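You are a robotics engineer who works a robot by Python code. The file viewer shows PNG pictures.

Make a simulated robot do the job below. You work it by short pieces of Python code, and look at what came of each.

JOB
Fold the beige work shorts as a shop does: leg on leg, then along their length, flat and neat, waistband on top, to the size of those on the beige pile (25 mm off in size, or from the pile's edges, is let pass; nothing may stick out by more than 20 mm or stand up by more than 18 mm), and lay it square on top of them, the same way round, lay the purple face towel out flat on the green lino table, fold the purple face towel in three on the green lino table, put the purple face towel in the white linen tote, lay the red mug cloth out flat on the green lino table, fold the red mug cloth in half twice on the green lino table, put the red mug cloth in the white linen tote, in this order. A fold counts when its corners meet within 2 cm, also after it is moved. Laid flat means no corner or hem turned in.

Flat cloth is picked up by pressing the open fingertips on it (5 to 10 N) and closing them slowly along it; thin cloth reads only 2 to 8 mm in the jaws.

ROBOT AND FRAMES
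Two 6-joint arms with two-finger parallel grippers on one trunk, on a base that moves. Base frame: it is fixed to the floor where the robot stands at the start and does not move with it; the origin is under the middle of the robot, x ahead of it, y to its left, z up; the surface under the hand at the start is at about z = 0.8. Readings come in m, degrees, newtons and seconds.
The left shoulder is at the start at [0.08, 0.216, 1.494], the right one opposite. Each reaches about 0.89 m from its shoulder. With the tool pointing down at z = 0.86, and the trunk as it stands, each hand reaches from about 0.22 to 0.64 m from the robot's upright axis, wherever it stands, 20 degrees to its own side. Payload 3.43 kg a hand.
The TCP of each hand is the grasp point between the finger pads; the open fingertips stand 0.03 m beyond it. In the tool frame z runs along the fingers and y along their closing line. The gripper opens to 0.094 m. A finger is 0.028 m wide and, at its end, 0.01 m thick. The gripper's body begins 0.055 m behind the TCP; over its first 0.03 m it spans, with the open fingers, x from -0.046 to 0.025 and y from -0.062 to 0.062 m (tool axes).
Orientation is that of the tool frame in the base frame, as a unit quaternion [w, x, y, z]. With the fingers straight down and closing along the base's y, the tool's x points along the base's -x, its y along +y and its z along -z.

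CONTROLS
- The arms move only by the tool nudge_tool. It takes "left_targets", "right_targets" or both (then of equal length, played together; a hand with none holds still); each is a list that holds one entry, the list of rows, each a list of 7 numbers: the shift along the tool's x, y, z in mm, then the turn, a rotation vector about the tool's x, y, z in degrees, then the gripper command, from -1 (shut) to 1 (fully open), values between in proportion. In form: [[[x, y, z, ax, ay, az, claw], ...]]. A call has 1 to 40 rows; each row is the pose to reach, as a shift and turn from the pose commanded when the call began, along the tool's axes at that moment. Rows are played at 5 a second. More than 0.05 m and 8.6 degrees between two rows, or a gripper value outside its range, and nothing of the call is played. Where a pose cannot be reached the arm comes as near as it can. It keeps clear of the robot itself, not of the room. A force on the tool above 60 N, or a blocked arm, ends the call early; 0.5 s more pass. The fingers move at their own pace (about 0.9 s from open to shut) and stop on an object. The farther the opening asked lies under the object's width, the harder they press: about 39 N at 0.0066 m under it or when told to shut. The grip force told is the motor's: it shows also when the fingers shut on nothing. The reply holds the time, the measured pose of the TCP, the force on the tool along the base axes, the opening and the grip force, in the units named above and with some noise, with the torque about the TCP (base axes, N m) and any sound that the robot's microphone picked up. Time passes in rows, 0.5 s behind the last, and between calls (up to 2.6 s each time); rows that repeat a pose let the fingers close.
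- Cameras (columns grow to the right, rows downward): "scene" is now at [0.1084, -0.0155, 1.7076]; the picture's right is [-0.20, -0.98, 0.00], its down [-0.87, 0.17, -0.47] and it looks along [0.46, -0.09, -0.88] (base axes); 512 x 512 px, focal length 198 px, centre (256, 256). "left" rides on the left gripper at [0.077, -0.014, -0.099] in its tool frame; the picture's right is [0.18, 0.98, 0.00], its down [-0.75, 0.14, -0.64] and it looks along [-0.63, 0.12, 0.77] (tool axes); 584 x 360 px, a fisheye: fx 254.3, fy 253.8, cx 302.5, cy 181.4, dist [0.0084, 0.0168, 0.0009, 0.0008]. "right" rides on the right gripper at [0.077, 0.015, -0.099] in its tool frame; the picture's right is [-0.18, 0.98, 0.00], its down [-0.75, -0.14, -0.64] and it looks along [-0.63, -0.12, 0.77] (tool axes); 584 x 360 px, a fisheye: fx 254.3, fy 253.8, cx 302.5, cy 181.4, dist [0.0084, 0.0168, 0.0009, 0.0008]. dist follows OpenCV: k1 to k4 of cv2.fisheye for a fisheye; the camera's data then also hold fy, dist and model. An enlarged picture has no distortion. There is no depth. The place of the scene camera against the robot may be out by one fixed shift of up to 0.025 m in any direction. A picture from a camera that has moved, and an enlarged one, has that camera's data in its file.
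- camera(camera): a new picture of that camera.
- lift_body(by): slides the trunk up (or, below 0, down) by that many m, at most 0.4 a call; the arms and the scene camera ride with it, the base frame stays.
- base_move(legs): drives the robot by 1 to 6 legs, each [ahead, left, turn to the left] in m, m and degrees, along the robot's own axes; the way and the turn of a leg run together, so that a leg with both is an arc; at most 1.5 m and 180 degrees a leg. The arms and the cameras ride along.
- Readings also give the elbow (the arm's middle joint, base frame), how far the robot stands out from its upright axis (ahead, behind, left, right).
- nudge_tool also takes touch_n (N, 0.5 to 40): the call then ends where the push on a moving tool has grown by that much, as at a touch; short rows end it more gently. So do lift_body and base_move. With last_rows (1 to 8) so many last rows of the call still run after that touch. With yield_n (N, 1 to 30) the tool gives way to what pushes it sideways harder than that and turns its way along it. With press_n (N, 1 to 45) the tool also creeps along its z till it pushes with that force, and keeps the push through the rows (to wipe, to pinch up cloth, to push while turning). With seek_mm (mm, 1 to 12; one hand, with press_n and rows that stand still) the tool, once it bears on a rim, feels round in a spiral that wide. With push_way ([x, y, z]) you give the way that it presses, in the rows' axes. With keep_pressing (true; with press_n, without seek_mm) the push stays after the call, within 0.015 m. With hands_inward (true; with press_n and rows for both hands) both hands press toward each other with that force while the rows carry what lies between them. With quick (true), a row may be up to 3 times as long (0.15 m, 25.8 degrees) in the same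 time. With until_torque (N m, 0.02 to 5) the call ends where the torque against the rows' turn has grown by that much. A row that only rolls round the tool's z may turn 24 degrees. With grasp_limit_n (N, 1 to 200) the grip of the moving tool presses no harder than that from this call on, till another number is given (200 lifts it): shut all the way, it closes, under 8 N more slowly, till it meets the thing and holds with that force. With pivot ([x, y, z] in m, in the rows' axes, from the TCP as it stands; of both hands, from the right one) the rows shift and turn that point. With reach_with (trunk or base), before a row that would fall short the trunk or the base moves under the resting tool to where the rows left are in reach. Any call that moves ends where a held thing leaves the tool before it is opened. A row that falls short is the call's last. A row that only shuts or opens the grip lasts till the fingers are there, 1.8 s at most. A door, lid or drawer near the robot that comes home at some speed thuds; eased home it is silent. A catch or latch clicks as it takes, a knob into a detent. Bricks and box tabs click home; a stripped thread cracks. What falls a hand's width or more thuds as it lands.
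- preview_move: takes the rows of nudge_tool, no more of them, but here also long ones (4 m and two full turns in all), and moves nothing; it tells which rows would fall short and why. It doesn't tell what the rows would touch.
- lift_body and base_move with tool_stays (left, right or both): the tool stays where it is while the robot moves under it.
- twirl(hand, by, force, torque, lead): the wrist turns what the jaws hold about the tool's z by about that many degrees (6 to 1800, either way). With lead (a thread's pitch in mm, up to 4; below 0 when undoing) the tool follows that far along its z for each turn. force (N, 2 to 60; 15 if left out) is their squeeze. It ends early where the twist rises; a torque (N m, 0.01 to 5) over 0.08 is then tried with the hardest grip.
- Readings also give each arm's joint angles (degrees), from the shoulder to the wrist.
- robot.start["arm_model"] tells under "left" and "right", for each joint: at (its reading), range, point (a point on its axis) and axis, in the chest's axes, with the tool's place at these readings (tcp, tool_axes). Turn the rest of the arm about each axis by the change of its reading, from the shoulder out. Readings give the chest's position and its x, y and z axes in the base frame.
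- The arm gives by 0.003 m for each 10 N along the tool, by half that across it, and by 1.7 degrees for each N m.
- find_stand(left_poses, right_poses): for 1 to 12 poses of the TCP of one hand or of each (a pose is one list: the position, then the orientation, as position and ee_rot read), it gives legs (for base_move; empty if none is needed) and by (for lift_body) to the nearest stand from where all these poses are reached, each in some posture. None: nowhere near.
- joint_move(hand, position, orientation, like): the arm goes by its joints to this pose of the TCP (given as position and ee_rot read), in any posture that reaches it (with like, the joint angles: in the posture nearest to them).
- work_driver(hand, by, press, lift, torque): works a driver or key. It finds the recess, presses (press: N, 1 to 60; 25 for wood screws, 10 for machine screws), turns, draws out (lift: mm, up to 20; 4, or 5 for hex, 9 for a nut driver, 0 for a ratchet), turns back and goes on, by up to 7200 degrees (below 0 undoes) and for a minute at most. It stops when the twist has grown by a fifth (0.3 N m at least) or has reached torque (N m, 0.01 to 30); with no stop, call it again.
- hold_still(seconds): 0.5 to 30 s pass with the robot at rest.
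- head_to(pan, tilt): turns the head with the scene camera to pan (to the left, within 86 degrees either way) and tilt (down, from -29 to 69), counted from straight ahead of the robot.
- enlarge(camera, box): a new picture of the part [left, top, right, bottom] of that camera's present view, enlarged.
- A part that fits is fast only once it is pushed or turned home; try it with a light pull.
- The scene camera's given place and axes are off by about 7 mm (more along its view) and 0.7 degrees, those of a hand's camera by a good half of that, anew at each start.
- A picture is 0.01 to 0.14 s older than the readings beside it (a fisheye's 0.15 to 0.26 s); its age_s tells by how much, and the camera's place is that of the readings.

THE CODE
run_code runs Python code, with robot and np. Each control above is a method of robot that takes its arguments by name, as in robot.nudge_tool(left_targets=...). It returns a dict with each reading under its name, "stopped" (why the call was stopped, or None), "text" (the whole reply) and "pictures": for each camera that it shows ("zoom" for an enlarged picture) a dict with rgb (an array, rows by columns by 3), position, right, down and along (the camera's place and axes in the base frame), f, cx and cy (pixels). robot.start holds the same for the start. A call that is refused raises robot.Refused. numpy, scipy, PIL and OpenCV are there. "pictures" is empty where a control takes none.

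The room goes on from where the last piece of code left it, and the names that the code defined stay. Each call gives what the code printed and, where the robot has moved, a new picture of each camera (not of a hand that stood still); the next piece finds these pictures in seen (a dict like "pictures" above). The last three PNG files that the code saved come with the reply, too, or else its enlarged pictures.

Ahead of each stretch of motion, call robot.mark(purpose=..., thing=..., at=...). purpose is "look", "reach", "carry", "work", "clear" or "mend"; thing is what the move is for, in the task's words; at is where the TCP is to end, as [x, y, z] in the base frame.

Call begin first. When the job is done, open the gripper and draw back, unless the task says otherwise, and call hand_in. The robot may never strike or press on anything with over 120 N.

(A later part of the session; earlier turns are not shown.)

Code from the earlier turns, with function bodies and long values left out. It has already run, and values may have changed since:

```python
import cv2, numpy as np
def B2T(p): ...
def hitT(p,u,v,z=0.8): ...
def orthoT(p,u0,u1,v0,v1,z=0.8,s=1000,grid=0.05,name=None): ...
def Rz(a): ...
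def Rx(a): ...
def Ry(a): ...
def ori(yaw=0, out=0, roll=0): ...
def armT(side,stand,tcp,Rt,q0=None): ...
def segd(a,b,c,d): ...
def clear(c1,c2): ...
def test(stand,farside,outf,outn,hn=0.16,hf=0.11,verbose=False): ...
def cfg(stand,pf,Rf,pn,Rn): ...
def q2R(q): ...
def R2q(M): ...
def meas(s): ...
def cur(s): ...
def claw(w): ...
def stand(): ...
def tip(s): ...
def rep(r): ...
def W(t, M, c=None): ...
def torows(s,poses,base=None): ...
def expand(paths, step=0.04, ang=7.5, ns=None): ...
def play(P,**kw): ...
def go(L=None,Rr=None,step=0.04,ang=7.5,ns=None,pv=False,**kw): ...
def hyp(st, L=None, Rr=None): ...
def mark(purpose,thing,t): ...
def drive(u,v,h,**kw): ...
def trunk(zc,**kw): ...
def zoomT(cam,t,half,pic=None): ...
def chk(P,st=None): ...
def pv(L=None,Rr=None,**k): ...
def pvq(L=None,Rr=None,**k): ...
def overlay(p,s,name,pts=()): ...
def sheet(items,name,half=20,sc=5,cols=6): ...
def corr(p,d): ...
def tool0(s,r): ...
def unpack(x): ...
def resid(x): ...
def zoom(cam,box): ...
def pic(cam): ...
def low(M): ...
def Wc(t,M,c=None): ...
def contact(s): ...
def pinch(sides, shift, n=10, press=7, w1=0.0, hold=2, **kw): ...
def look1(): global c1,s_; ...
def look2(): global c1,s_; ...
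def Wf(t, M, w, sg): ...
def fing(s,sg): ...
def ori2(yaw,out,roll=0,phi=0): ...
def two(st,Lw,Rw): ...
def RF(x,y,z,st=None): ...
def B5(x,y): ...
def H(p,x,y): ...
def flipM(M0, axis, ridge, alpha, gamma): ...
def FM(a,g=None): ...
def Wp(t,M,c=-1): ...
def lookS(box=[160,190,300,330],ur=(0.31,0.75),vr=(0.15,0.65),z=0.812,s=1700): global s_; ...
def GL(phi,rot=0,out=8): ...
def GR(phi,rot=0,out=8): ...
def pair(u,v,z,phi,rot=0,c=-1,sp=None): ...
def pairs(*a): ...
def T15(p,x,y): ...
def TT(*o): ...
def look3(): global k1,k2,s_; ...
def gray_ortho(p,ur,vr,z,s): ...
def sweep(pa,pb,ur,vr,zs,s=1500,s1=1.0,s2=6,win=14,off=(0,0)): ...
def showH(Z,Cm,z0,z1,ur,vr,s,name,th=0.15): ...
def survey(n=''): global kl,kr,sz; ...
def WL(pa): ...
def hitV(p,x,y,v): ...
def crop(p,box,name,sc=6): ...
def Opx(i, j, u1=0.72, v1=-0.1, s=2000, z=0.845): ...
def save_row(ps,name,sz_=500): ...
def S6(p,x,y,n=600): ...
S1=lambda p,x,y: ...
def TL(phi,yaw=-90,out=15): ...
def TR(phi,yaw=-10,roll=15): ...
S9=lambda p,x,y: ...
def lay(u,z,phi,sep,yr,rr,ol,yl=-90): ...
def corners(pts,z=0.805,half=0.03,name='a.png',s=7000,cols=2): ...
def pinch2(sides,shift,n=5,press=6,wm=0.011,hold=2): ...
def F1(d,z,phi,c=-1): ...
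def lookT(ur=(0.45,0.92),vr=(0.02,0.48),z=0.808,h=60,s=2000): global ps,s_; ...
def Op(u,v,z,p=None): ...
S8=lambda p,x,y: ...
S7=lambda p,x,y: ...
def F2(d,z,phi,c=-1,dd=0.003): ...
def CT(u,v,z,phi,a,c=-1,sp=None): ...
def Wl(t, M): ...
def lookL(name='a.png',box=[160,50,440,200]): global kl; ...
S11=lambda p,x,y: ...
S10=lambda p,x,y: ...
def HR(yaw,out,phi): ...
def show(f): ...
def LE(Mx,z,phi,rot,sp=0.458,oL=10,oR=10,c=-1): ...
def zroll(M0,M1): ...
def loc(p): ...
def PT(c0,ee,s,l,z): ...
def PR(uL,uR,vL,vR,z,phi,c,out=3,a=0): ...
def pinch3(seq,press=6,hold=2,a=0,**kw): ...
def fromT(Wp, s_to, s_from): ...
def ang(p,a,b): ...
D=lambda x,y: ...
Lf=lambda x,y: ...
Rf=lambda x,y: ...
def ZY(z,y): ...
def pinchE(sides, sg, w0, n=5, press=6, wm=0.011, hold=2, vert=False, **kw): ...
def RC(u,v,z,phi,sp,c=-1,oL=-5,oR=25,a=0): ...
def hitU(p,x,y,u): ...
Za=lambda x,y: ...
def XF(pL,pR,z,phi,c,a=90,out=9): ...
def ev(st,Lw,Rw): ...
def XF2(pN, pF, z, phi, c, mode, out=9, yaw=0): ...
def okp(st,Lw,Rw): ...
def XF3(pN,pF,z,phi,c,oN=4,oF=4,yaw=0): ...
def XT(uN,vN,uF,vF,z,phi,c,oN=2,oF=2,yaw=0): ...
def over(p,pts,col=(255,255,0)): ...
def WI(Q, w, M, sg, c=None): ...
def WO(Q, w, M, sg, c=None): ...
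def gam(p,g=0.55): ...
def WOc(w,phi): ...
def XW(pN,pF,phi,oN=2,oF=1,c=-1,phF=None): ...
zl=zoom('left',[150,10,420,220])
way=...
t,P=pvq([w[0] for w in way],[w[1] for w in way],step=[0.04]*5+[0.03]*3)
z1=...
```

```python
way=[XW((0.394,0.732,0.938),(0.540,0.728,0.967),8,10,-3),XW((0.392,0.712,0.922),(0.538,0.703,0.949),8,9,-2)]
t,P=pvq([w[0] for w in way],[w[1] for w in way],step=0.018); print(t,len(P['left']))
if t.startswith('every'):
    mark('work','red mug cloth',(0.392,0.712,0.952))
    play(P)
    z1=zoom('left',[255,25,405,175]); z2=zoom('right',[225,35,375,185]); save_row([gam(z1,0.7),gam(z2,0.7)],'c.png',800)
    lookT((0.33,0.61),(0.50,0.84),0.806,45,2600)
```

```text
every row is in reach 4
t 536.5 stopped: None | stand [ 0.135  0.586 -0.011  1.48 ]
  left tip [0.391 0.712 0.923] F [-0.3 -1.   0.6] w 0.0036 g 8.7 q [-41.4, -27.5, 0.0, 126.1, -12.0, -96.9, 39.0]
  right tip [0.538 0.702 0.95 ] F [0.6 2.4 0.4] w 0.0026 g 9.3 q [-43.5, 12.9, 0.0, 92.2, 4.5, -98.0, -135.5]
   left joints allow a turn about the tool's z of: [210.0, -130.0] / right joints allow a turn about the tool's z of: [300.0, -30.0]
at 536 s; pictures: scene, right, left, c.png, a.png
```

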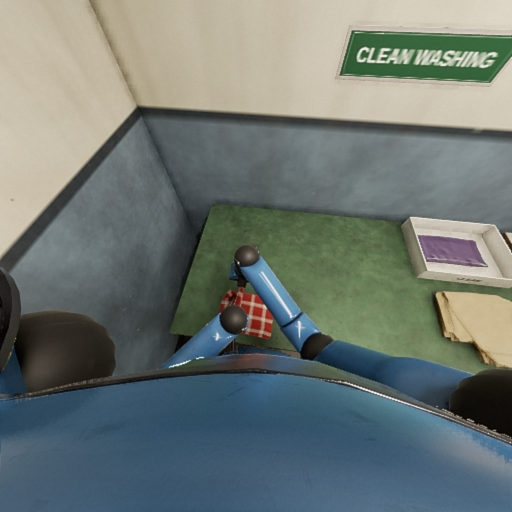

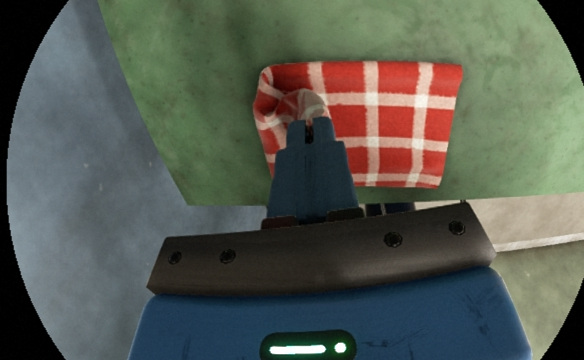

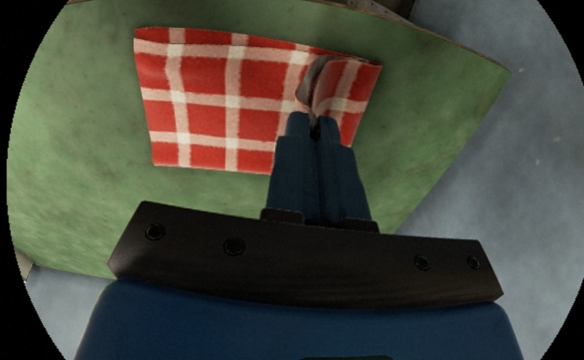

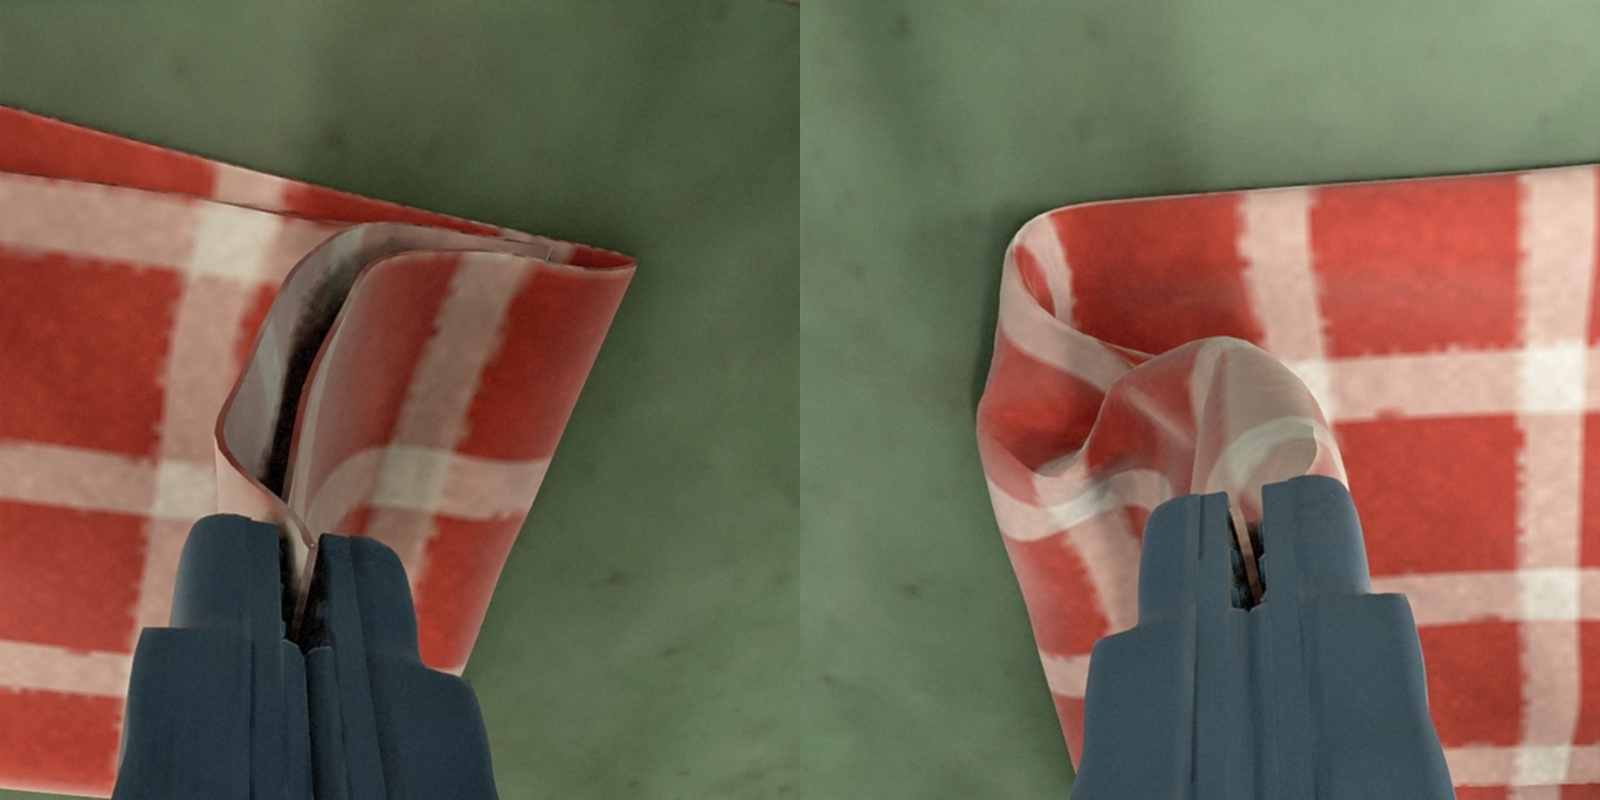

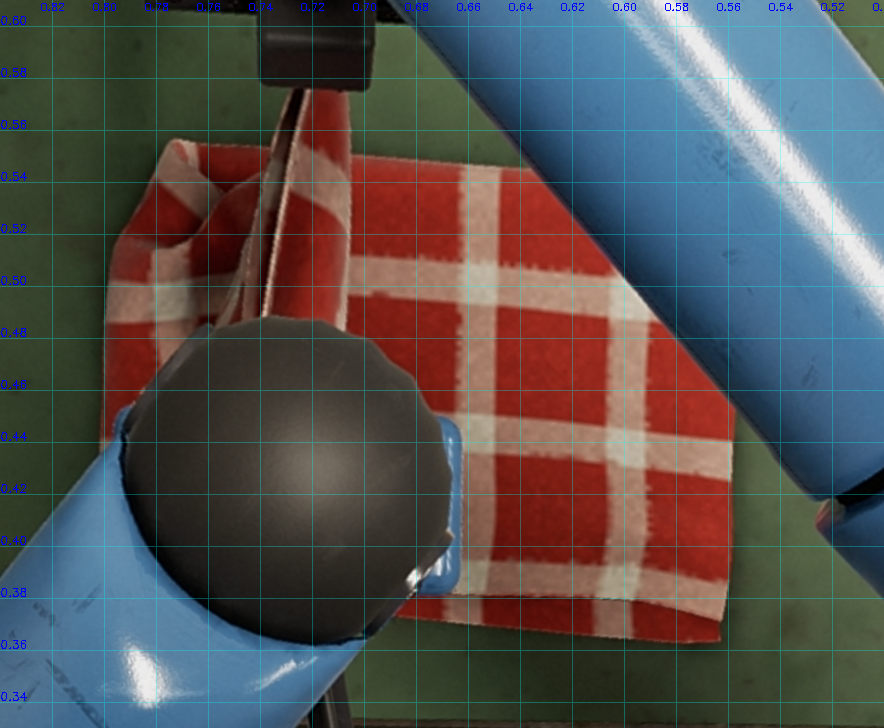

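```python
way=[XW((0.391,0.688,0.913),(0.536,0.670,0.937),8,8,-1)]
t,P=pvq([w[0] for w in way],[w[1] for w in way],step=0.012); print(t,len(P['left']))
if t.startswith('every'):
    mark('work','red mug cloth',(0.391,0.688,0.943))
    play(P)
    z1=zoom('left',[265,30,415,180]); z2=zoom('right',[210,40,360,190]); save_row([gam(z1,0.7),gam(z2,0.7)],'c.png',800)
    lookT((0.33,0.61),(0.50,0.84),0.806,45,2600)
```

```text
every row is in reach 3
t 537.4 stopped: None | stand [ 0.135  0.586 -0.011  1.48 ]
  left tip [0.39  0.687 0.914] F [-1.7 -1.   0.4] w 0.0036 g 8.5 q [-45.8, -24.3, 0.0, 122.7, -11.3, -98.2, 43.4]
  right tip [0.535 0.669 0.938] F [1.6 1.5 2.1] w 0.0026 g 9.7 q [-40.1, 9.3, 0.0, 95.0, 5.3, -98.1, -138.6]
   left joints allow a turn about the tool's z of: [210.0, -120.0] / right joints allow a turn about the tool's z of: [310.0, -30.0]
at 538 s; pictures: scene, right, left, c.png, a.png
```

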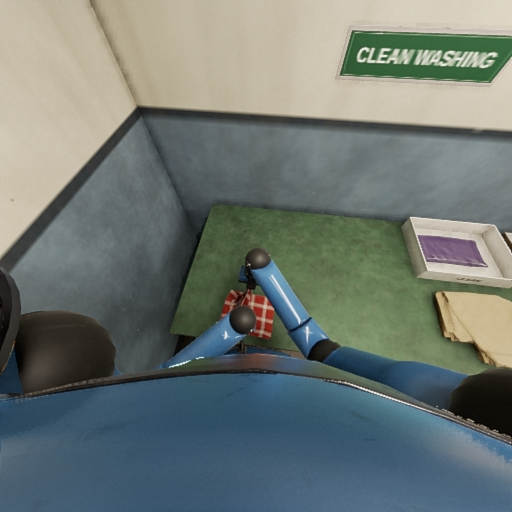

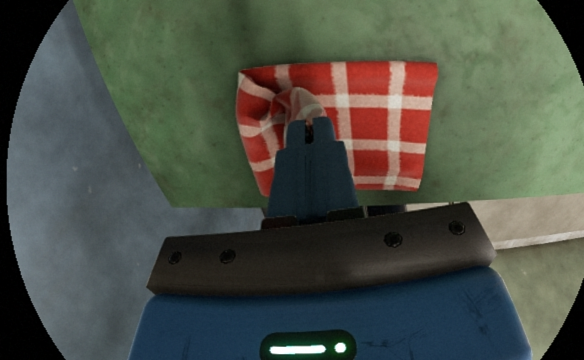

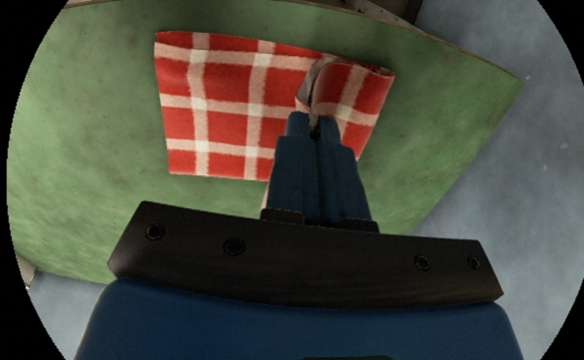

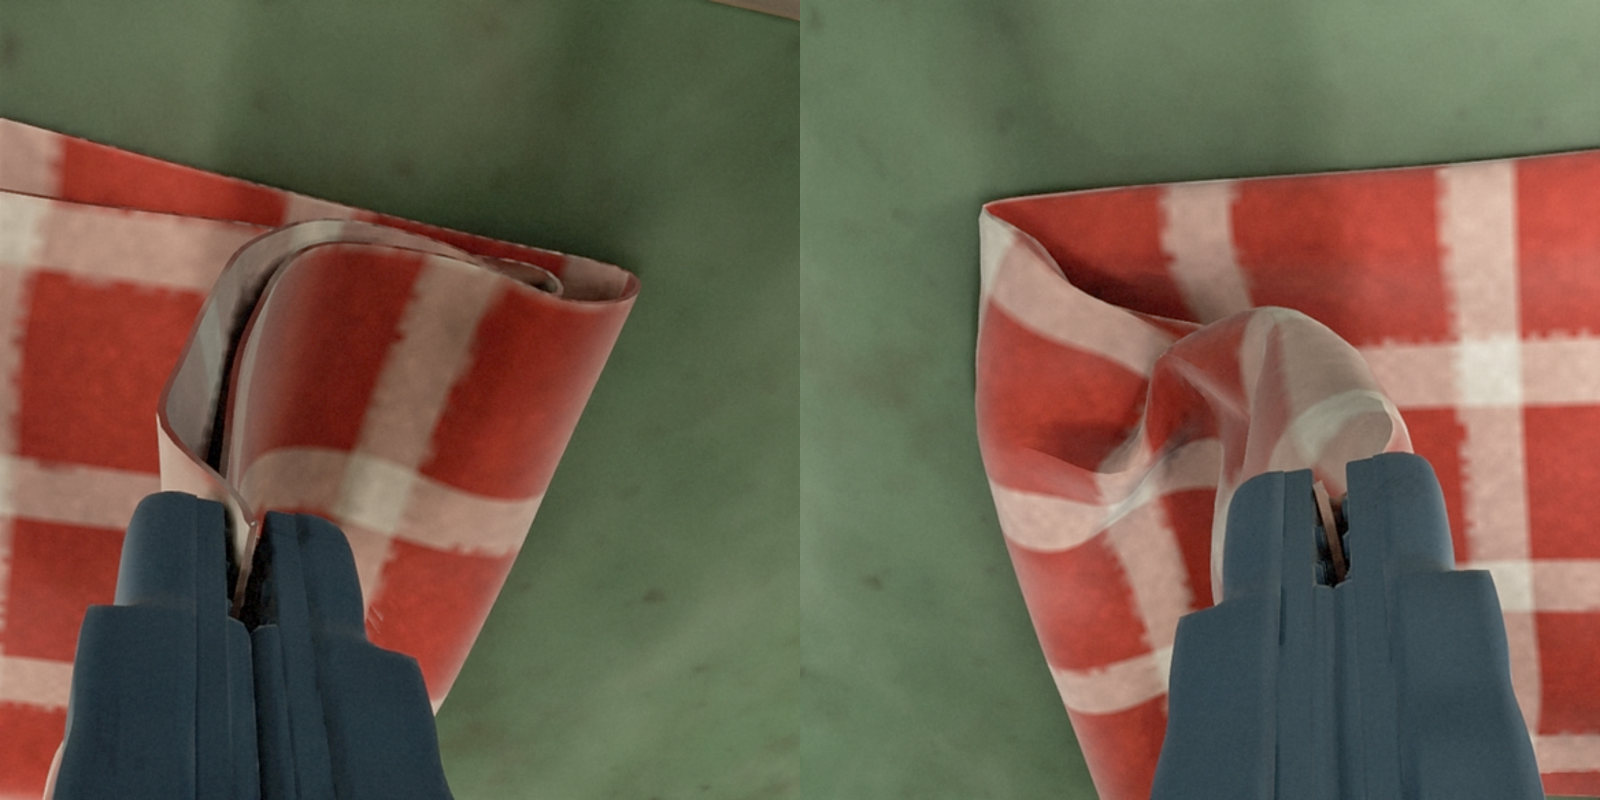

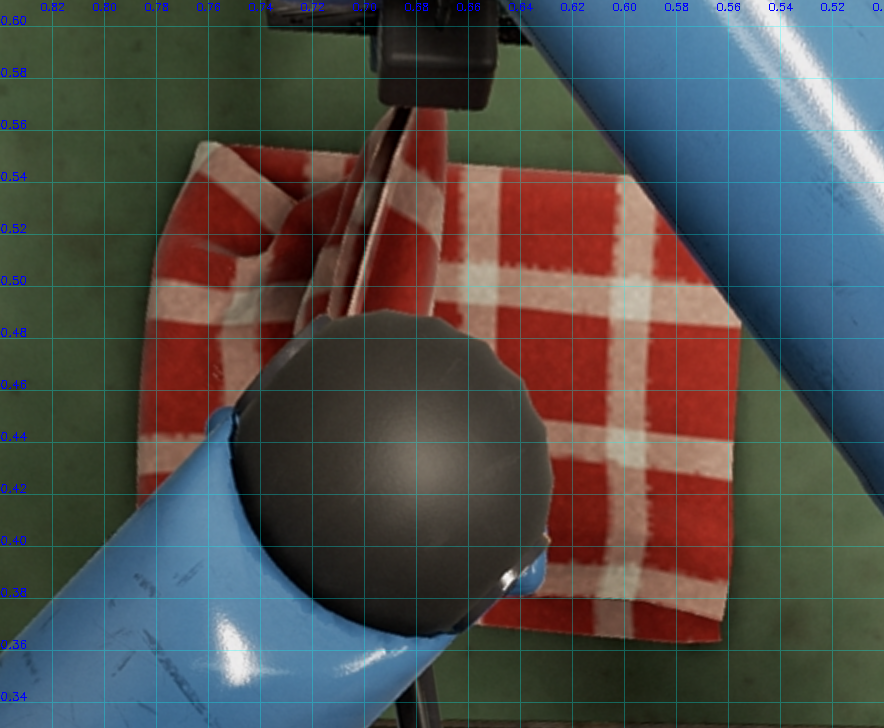

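```python
way=[XW((0.394,0.73,0.937),(0.539,0.72,0.964),9,10,-3),XW((0.397,0.78,0.948),(0.544,0.78,0.980),11,9,-3),XW((0.400,0.835,0.942),(0.549,0.845,0.975),14,6,-3,phF=16),XW((0.402,0.885,0.922),(0.553,0.905,0.948),19,4,-2,phF=23),XW((0.404,0.922,0.897),(0.556,0.950,0.910),24,3,-2,phF=31)]
t,P=pvq([w[0] for w in way],[w[1] for w in way],step=0.035); print(t,len(P['left'])); chk(P)
print(stand())
```

```text
every row is in reach 10
0 [-42. -27. 126. -12. -98.  39.] 0.0 [ -43.   12.   93.    5.  -98. -136.] 0.0 clear 0.030 elb 1.14 1.13
1 [-38. -29. 129. -13. -98.  35.] 0.0 [ -45.   15.   92.    4.  -98. -134.] 0.0 clear 0.032 elb 1.15 1.14
2 [-31. -30. 131. -14. -97.  29.] 0.0 [ -47.   18.   89.    5.  -97. -132.] 0.0 clear 0.033 elb 1.15 1.15
3 [-24. -32. 132. -14. -97.  21.] 0.0 [ -49.   22.   85.    5.  -96. -130.] 0.0 clear 0.033 elb 1.15 1.16
4 [-16. -32. 132. -14. -96.  14.] 0.0 [ -50.   25.   79.    6.  -91. -128.] 0.0 clear 0.032 elb 1.15 1.17
5 [ -8. -31. 131. -15. -96.   6.] 0.0 [ -52.   28.   73.    7.  -86. -127.] 0.0 clear 0.031 elb 1.15 1.18
6 [ -3. -31. 129. -17. -93.   1.] 0.0 [ -53.   31.   65.   10.  -79. -128.] 0.0 clear 0.032 elb 1.15 1.19
7 [  2. -30. 126. -19. -91.  -4.] 0.0 [ -53.   34.   56.   13.  -70. -129.] 0.0 clear 0.032 elb 1.15 1.20
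8 [  5. -29. 123. -21. -88.  -6.] 0.0 [ -54.   37.   46.   16.  -60. -131.] 0.0 clear 0.032 elb 1.15 1.21
9 [  8. -28. 119. -23. -85.  -8.] 0.0 [ -54.   43.   30.   22.  -48. -137.] 0.0 clear 0.032 elb 1.14 1.24
[ 0.135  0.586 -0.011  1.48 ]
at 538 s; pictures: scene
```

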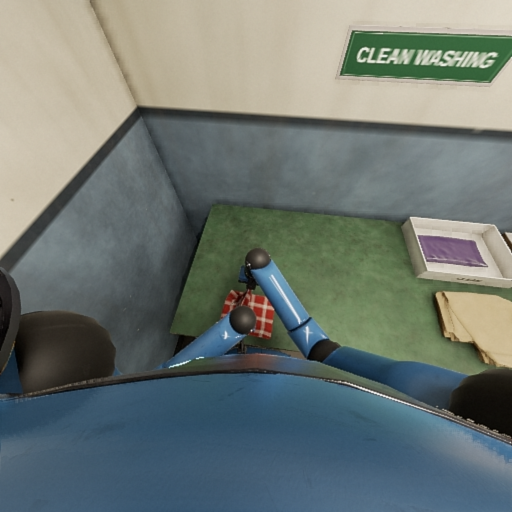

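```python
mark('mend','red mug cloth',(0.404,0.91,0.845))
play(P)
trunk(1.40)
zl=zoom('left',[10,20,340,260]); zr=zoom('right',[290,30,584,260]); save_row([gam(zl,0.8),gam(zr,0.8)],'c.png',800)
lookT((0.30,0.66),(0.50,1.02),0.803,90,1800)
```

```text
t 540.3 stopped: None | stand [ 0.134  0.587 -0.011  1.48 ]
  left tip [0.403 0.922 0.898] F [-1.3 -1.8 -1.2] w 0.0036 g 8.0 q [8.3, -28.6, 0.0, 119.6, -23.0, -84.4, -8.2]
  right tip [0.555 0.949 0.912] F [1.3 1.4 0.2] w 0.0026 g 9.9 q [-54.0, 41.8, 0.0, 32.4, 21.2, -49.2, -135.8]
   left joints allow a turn about the tool's z of: [160.0, -180.0] / right joints allow a turn about the tool's z of: [300.0, -30.0]
t 542.0 stopped: None | stand [ 0.135  0.587 -0.011  1.4  ]
  left tip [0.403 0.922 0.818] F [-1.2 -3.1 -1.5] w 0.0036 g 8.4 q [8.3, -28.6, 0.0, 119.7, -23.0, -84.5, -8.2]
  right tip [0.555 0.95  0.832] F [0.7 0.7 1.6] w 0.0026 g 9.6 q [-54.0, 42.1, 0.0, 32.0, 21.2, -49.1, -135.9]
at 542 s; pictures: scene, right, left, c.png, a.png
```

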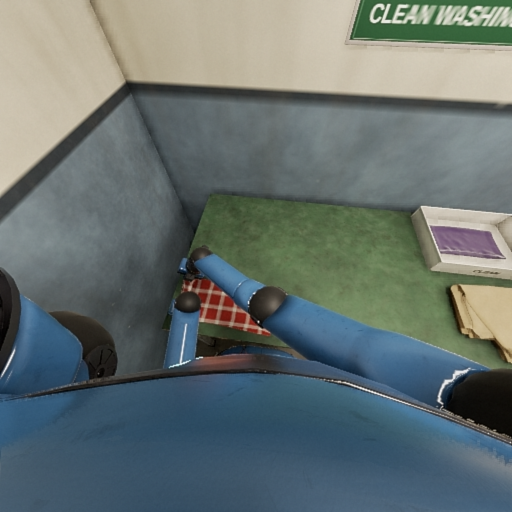

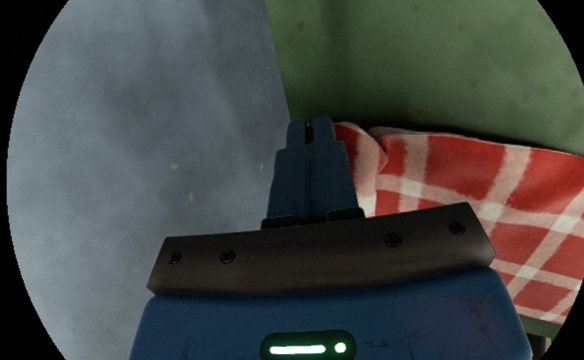

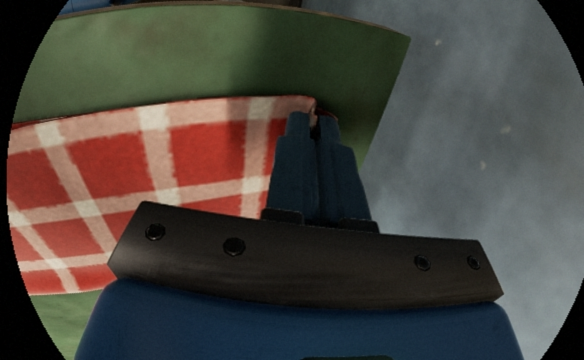

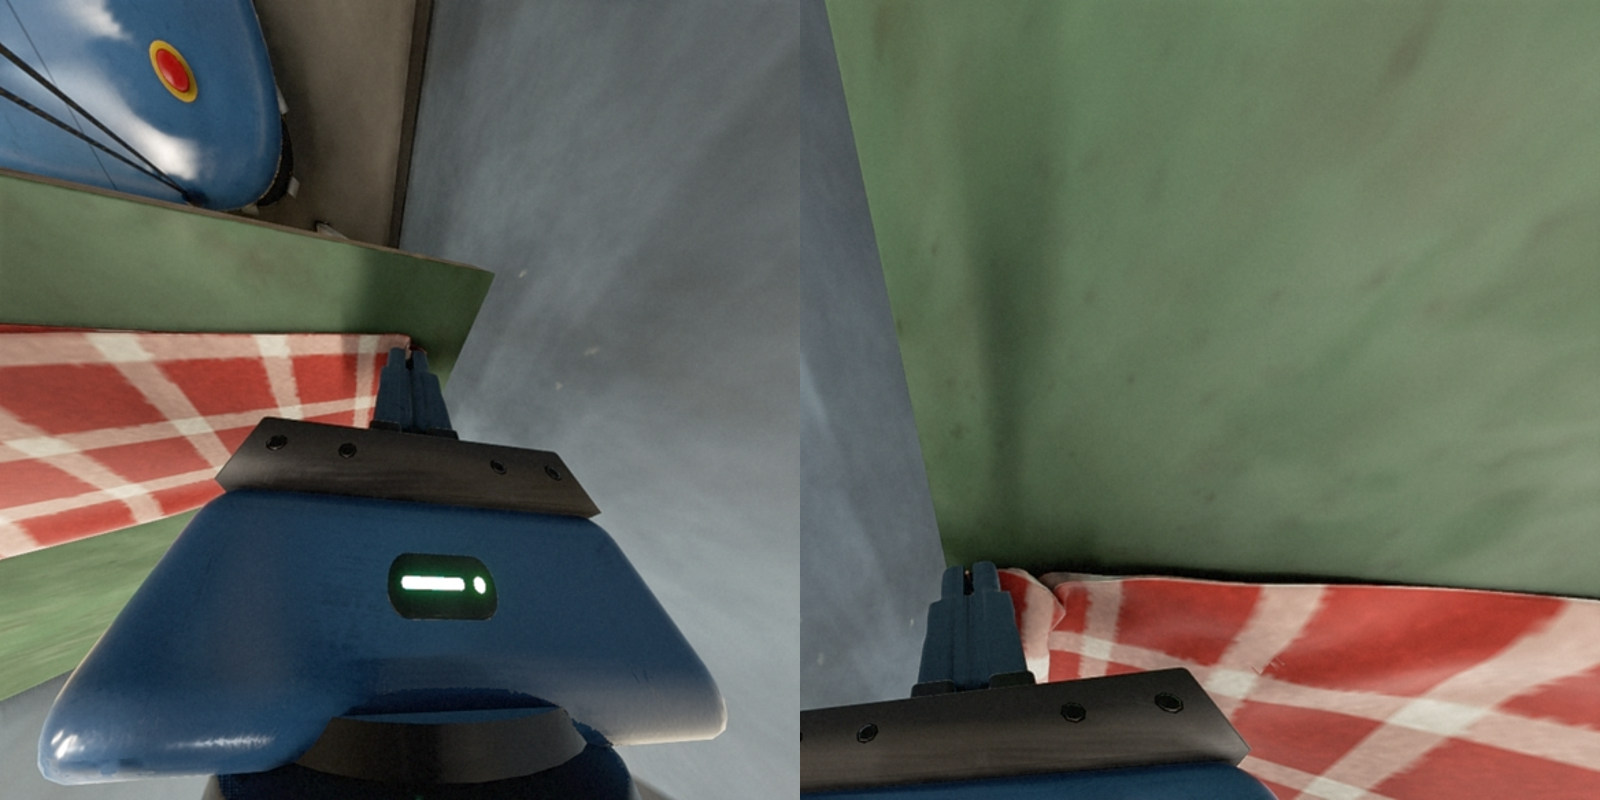

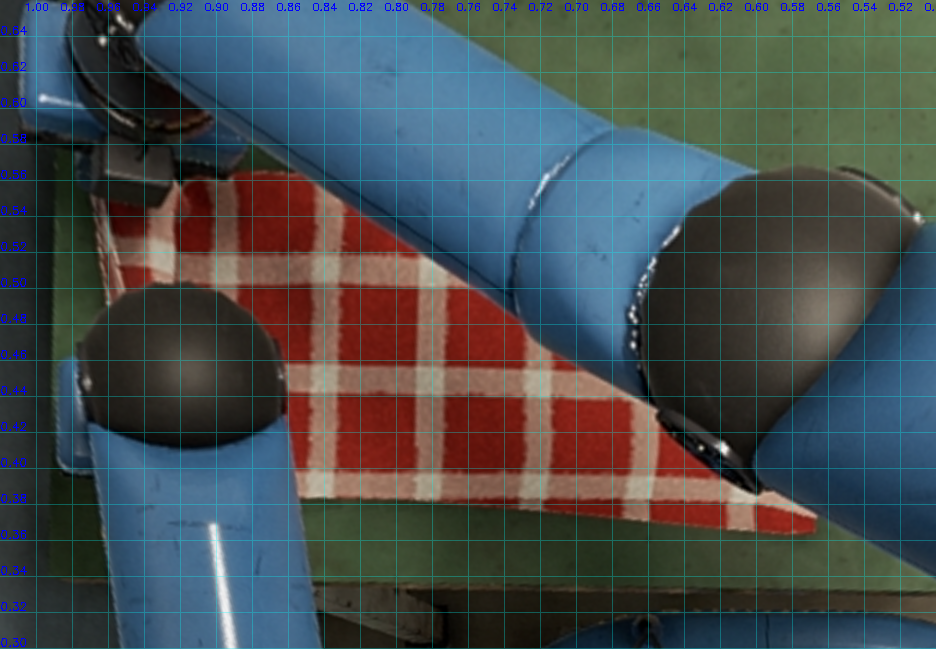

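```python
c72=claw(0.072); c30=claw(0.03)
way=[XW((0.404,0.925,0.823),(0.556,0.952,0.836),24,3,-2,c=c30,phF=31),XW((0.404,0.925,0.832),(0.556,0.950,0.842),24,3,-2,c=claw(0.045),phF=31),XW((0.404,0.915,0.872),(0.553,0.93,0.882),20,3,-2,c=c72,phF=26),XW((0.402,0.83,0.87),(0.545,0.835,0.875),6,1,0,c=c72,phF=8),XW((0.400,0.789,0.83),(0.542,0.789,0.832),0,0,0,c=c72)]
t,P=pvq([w[0] for w in way],[w[1] for w in way],step=0.035,ns=[2,1,0,0,0]); print(t,len(P['left'])); chk(P)
if t.startswith('every'):
    mark('reach','red mug cloth',(0.400,0.789,0.86))
    play(P)
    zl=zoom('left',[130,20,490,240]); zr=zoom('right',[120,20,480,240]); save_row([gam(zl,0.8),gam(zr,0.8)],'c.png',800)
    lookT((0.30,0.66),(0.50,1.04),0.803,90,1800)
```

```text
every row is in reach 10
0 [  8. -28. 120. -23. -85.  -9.] 0.0 [ -54.   42.   32.   21.  -49. -136.] 0.0 clear 0.033 elb 1.06 1.16
1 [  9. -28. 120. -23. -85.  -9.] 0.0 [ -54.   42.   32.   21.  -50. -136.] 0.0 clear 0.032 elb 1.06 1.16
2 [  9. -28. 122. -23. -87.  -9.] 0.0 [ -54.   41.   36.   20.  -52. -135.] 0.0 clear 0.032 elb 1.06 1.15
3 [ 10. -28. 126. -21. -91. -12.] 0.0 [ -54.   38.   46.   17.  -60. -131.] 0.0 clear 0.031 elb 1.06 1.14
4 [ 10. -28. 130. -19. -95. -14.] 0.0 [ -54.   37.   53.   14.  -68. -128.] 0.0 clear 0.031 elb 1.06 1.13
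5 [  7. -28. 131. -15. -98. -10.] 0.0 [ -54.   35.   58.   11.  -76. -127.] 0.0 clear 0.028 elb 1.06 1.12
6 [   4.  -28.  131.  -11. -101.   -7.] 0.0 [ -53.   33.   61.    8.  -83. -127.] 0.0 clear 0.024 elb 1.06 1.12
7 [   1.  -27.  132.   -6. -103.   -3.] 0.0 [ -53.   32.   64.    5.  -89. -127.] 0.0 clear 0.021 elb 1.06 1.11
8 [  -2.  -27.  128.   -3. -100.    1.] 0.0 [ -52.   31.   62.    2.  -90. -128.] 0.0 clear 0.018 elb 1.06 1.11
9 [ -4. -27. 125.   0. -97.   4.] 0.0 [ -52.   30.   60.    0.  -90. -128.] 0.0 clear 0.015 elb 1.06 1.10
t 544.5 stopped: None | stand [ 0.135  0.587 -0.011  1.4  ]
  left tip [0.4   0.789 0.829] F [-2.7 -1.7  0.8] w 0.0726 g 0.2 q [-4.6, -27.4, 0.0, 124.6, -0.3, -97.3, 4.6]
  right tip [0.542 0.788 0.832] F [0.8 0.5 1.3] w 0.0719 g 0.1 q [-51.7, 29.9, 0.0, 60.0, 0.3, -90.0, -128.2]
   left joints allow a turn about the tool's z of: [170.0, -160.0] / right joints allow a turn about the tool's z of: [300.0, -40.0]
at 545 s; pictures: scene, right, left, c.png, a.png
```

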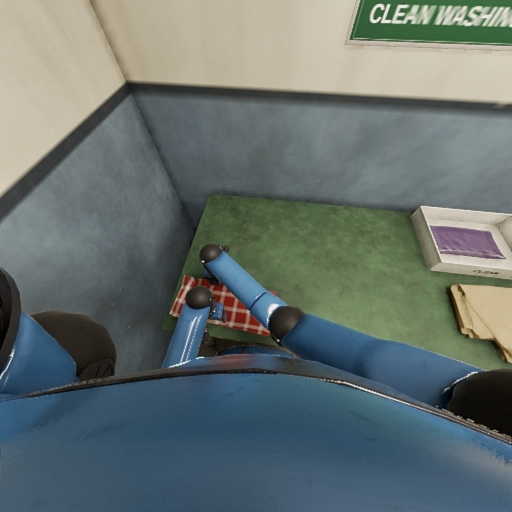

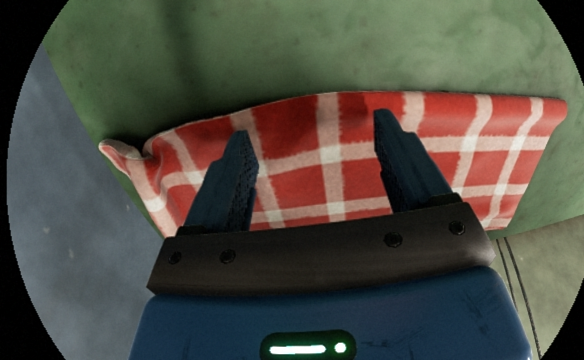

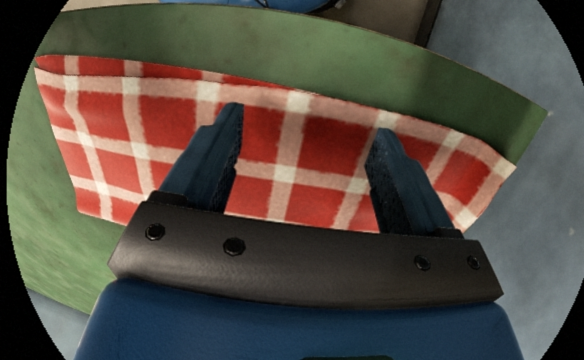

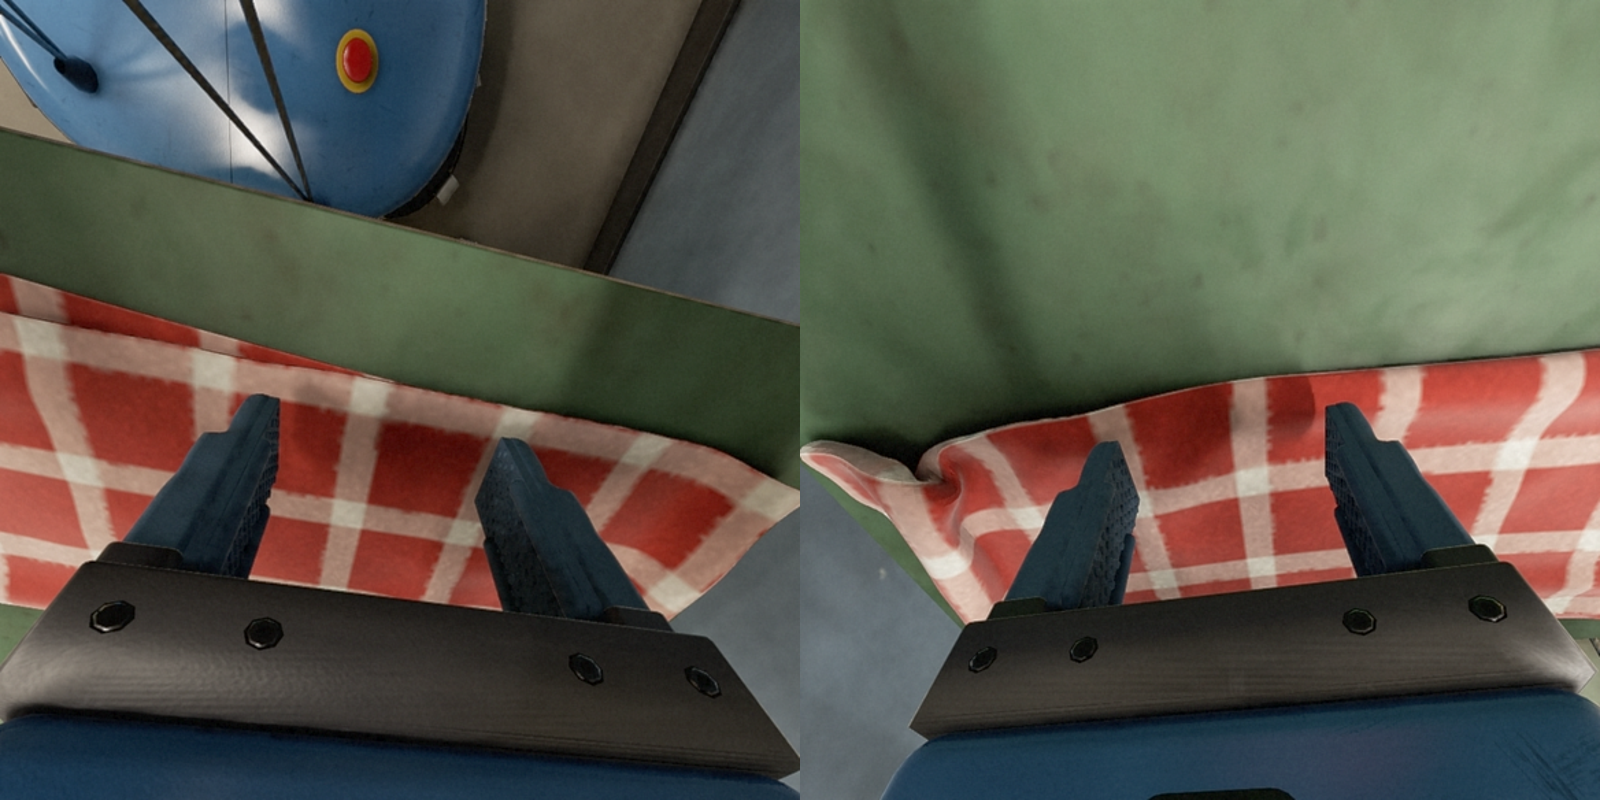

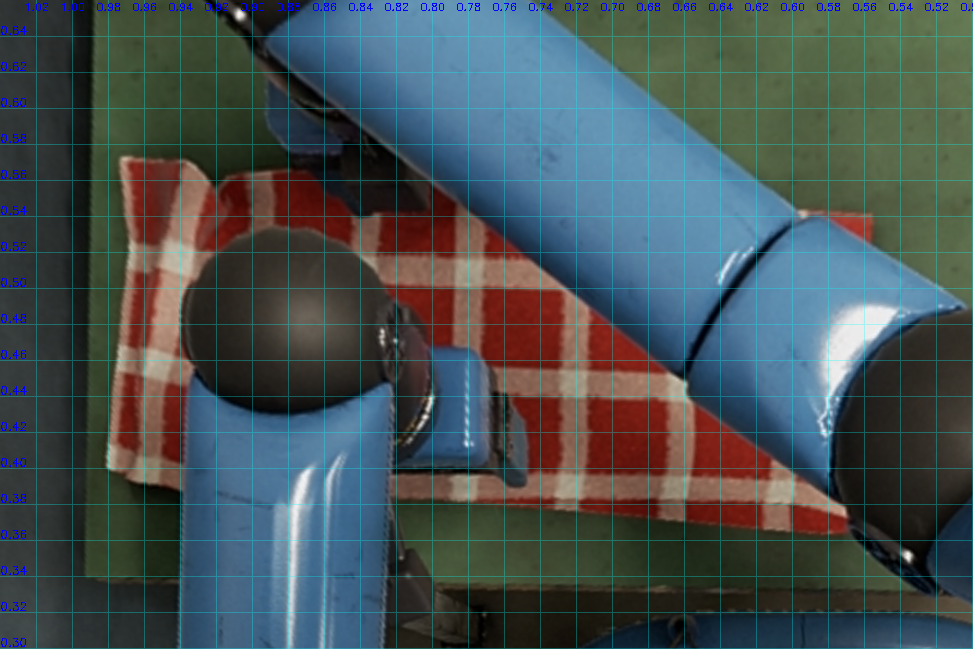

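```python
zl=zoom('left',[190,40,430,200]); zr=zoom('right',[200,50,440,210])
orthoT(zl,0.365,0.445,0.69,0.87,0.8035,s=7000,grid=0.01,name='a.png')
orthoT(zr,0.495,0.575,0.69,0.87,0.805,s=7000,grid=0.01,name='b.png')
```

```text
at 545 s; pictures: a.png, b.png
```

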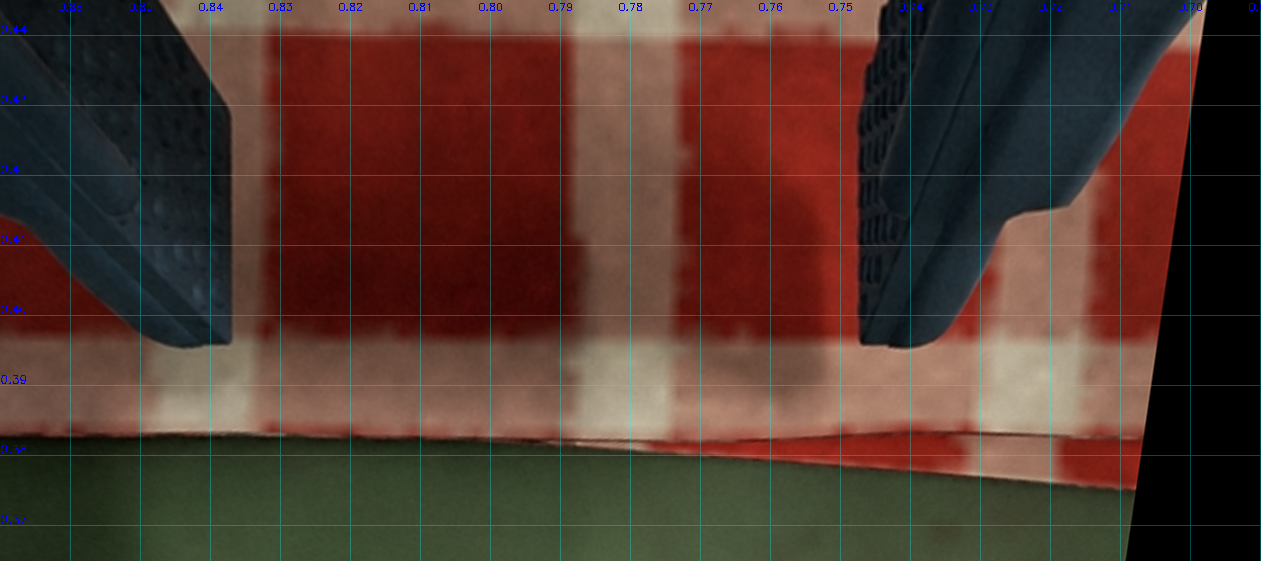

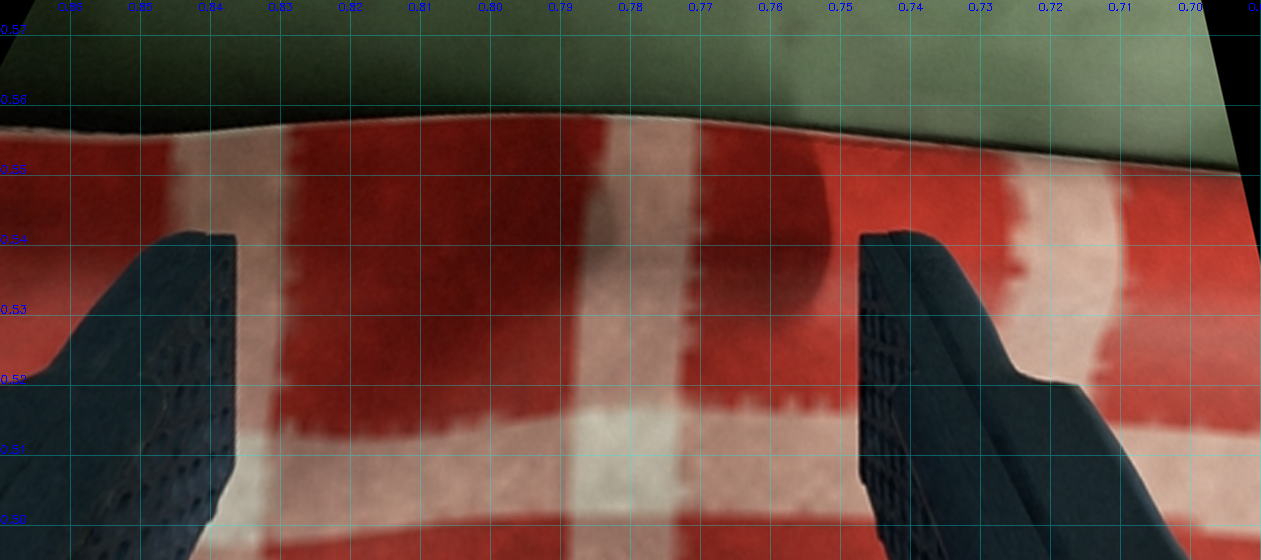

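```python
way=[XW((0.399,0.7895,0.810),(0.543,0.7865,0.810),0,0,0,c=c72),XW((0.399,0.7895,0.800),(0.543,0.7865,0.800),0,0,0,c=c72)]
t,P=pvq([w[0] for w in way],[w[1] for w in way],step=[0.02,0.005]); print(t,len(P['left']))
mark('reach','red mug cloth',(0.399,0.7895,0.833))
play(P,touch_n=6)
P={}
for s in ('left','right'):
    p,M=cur(s); P[s]=[(p,M,c72)]*2+[(p,M,claw(w)) for w in np.linspace(0.072,0.012,9)[1:]]+[(p,M,-1)]*3
mark('work','red mug cloth',(0.399,0.7895,0.833))
play(P,press_n=8)
zl=zoom('left',[220,50,400,230]); zr=zoom('right',[220,50,400,230]); save_row([gam(zl,0.6),gam(zr,0.6)],'c.png',800)
lookT((0.30,0.66),(0.50,1.04),0.803,90,1800)
```

```text
every row is in reach 4
t 546.6 stopped: stopped in row 4 (left hand): the force on the tool changed by as much as was asked; the commanded pose now lies on the row's line, as far along as the tool got | stand [ 0.135  0.587 -0.011  1.4  ]
  left tip [0.399 0.789 0.803] F [0.  0.  2.3] w 0.0726 g 0.1 q [-4.4, -27.3, 0.0, 119.9, -0.2, -92.6, 4.4]
  right tip [0.543 0.786 0.802] F [0.8 0.3 2.1] w 0.0719 g 0.1 q [-51.5, 30.9, 0.0, 53.1, 0.3, -84.0, -128.4]
   left joints allow a turn about the tool's z of: [170.0, -160.0] / right joints allow a turn about the tool's z of: [300.0, -40.0] / stopped in row 4 (left hand): the force on the tool changed by as much as was asked; the commanded pose now lies on the row's line, as far along as the tool got
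t 556.4 stopped: None | stand [ 0.133  0.586 -0.011  1.4  ]
  left tip [0.399 0.789 0.803] F [ 0.4 -0.8  8.5] w 0.0063 g 27.2 q [-4.3, -27.3, 0.0, 119.8, -0.2, -92.4, 4.4]
  right tip [0.542 0.787 0.802] F [-0.1 -0.8  6.6] w 0.004 g 15.9 q [-51.7, 30.9, 0.0, 52.9, 0.0, -83.7, -128.3]
   left joints allow a turn about the tool's z of: [170.0, -160.0] / right joints allow a turn about the tool's z of: [300.0, -40.0]
at 556 s; pictures: scene, right, left, c.png, a.png
```

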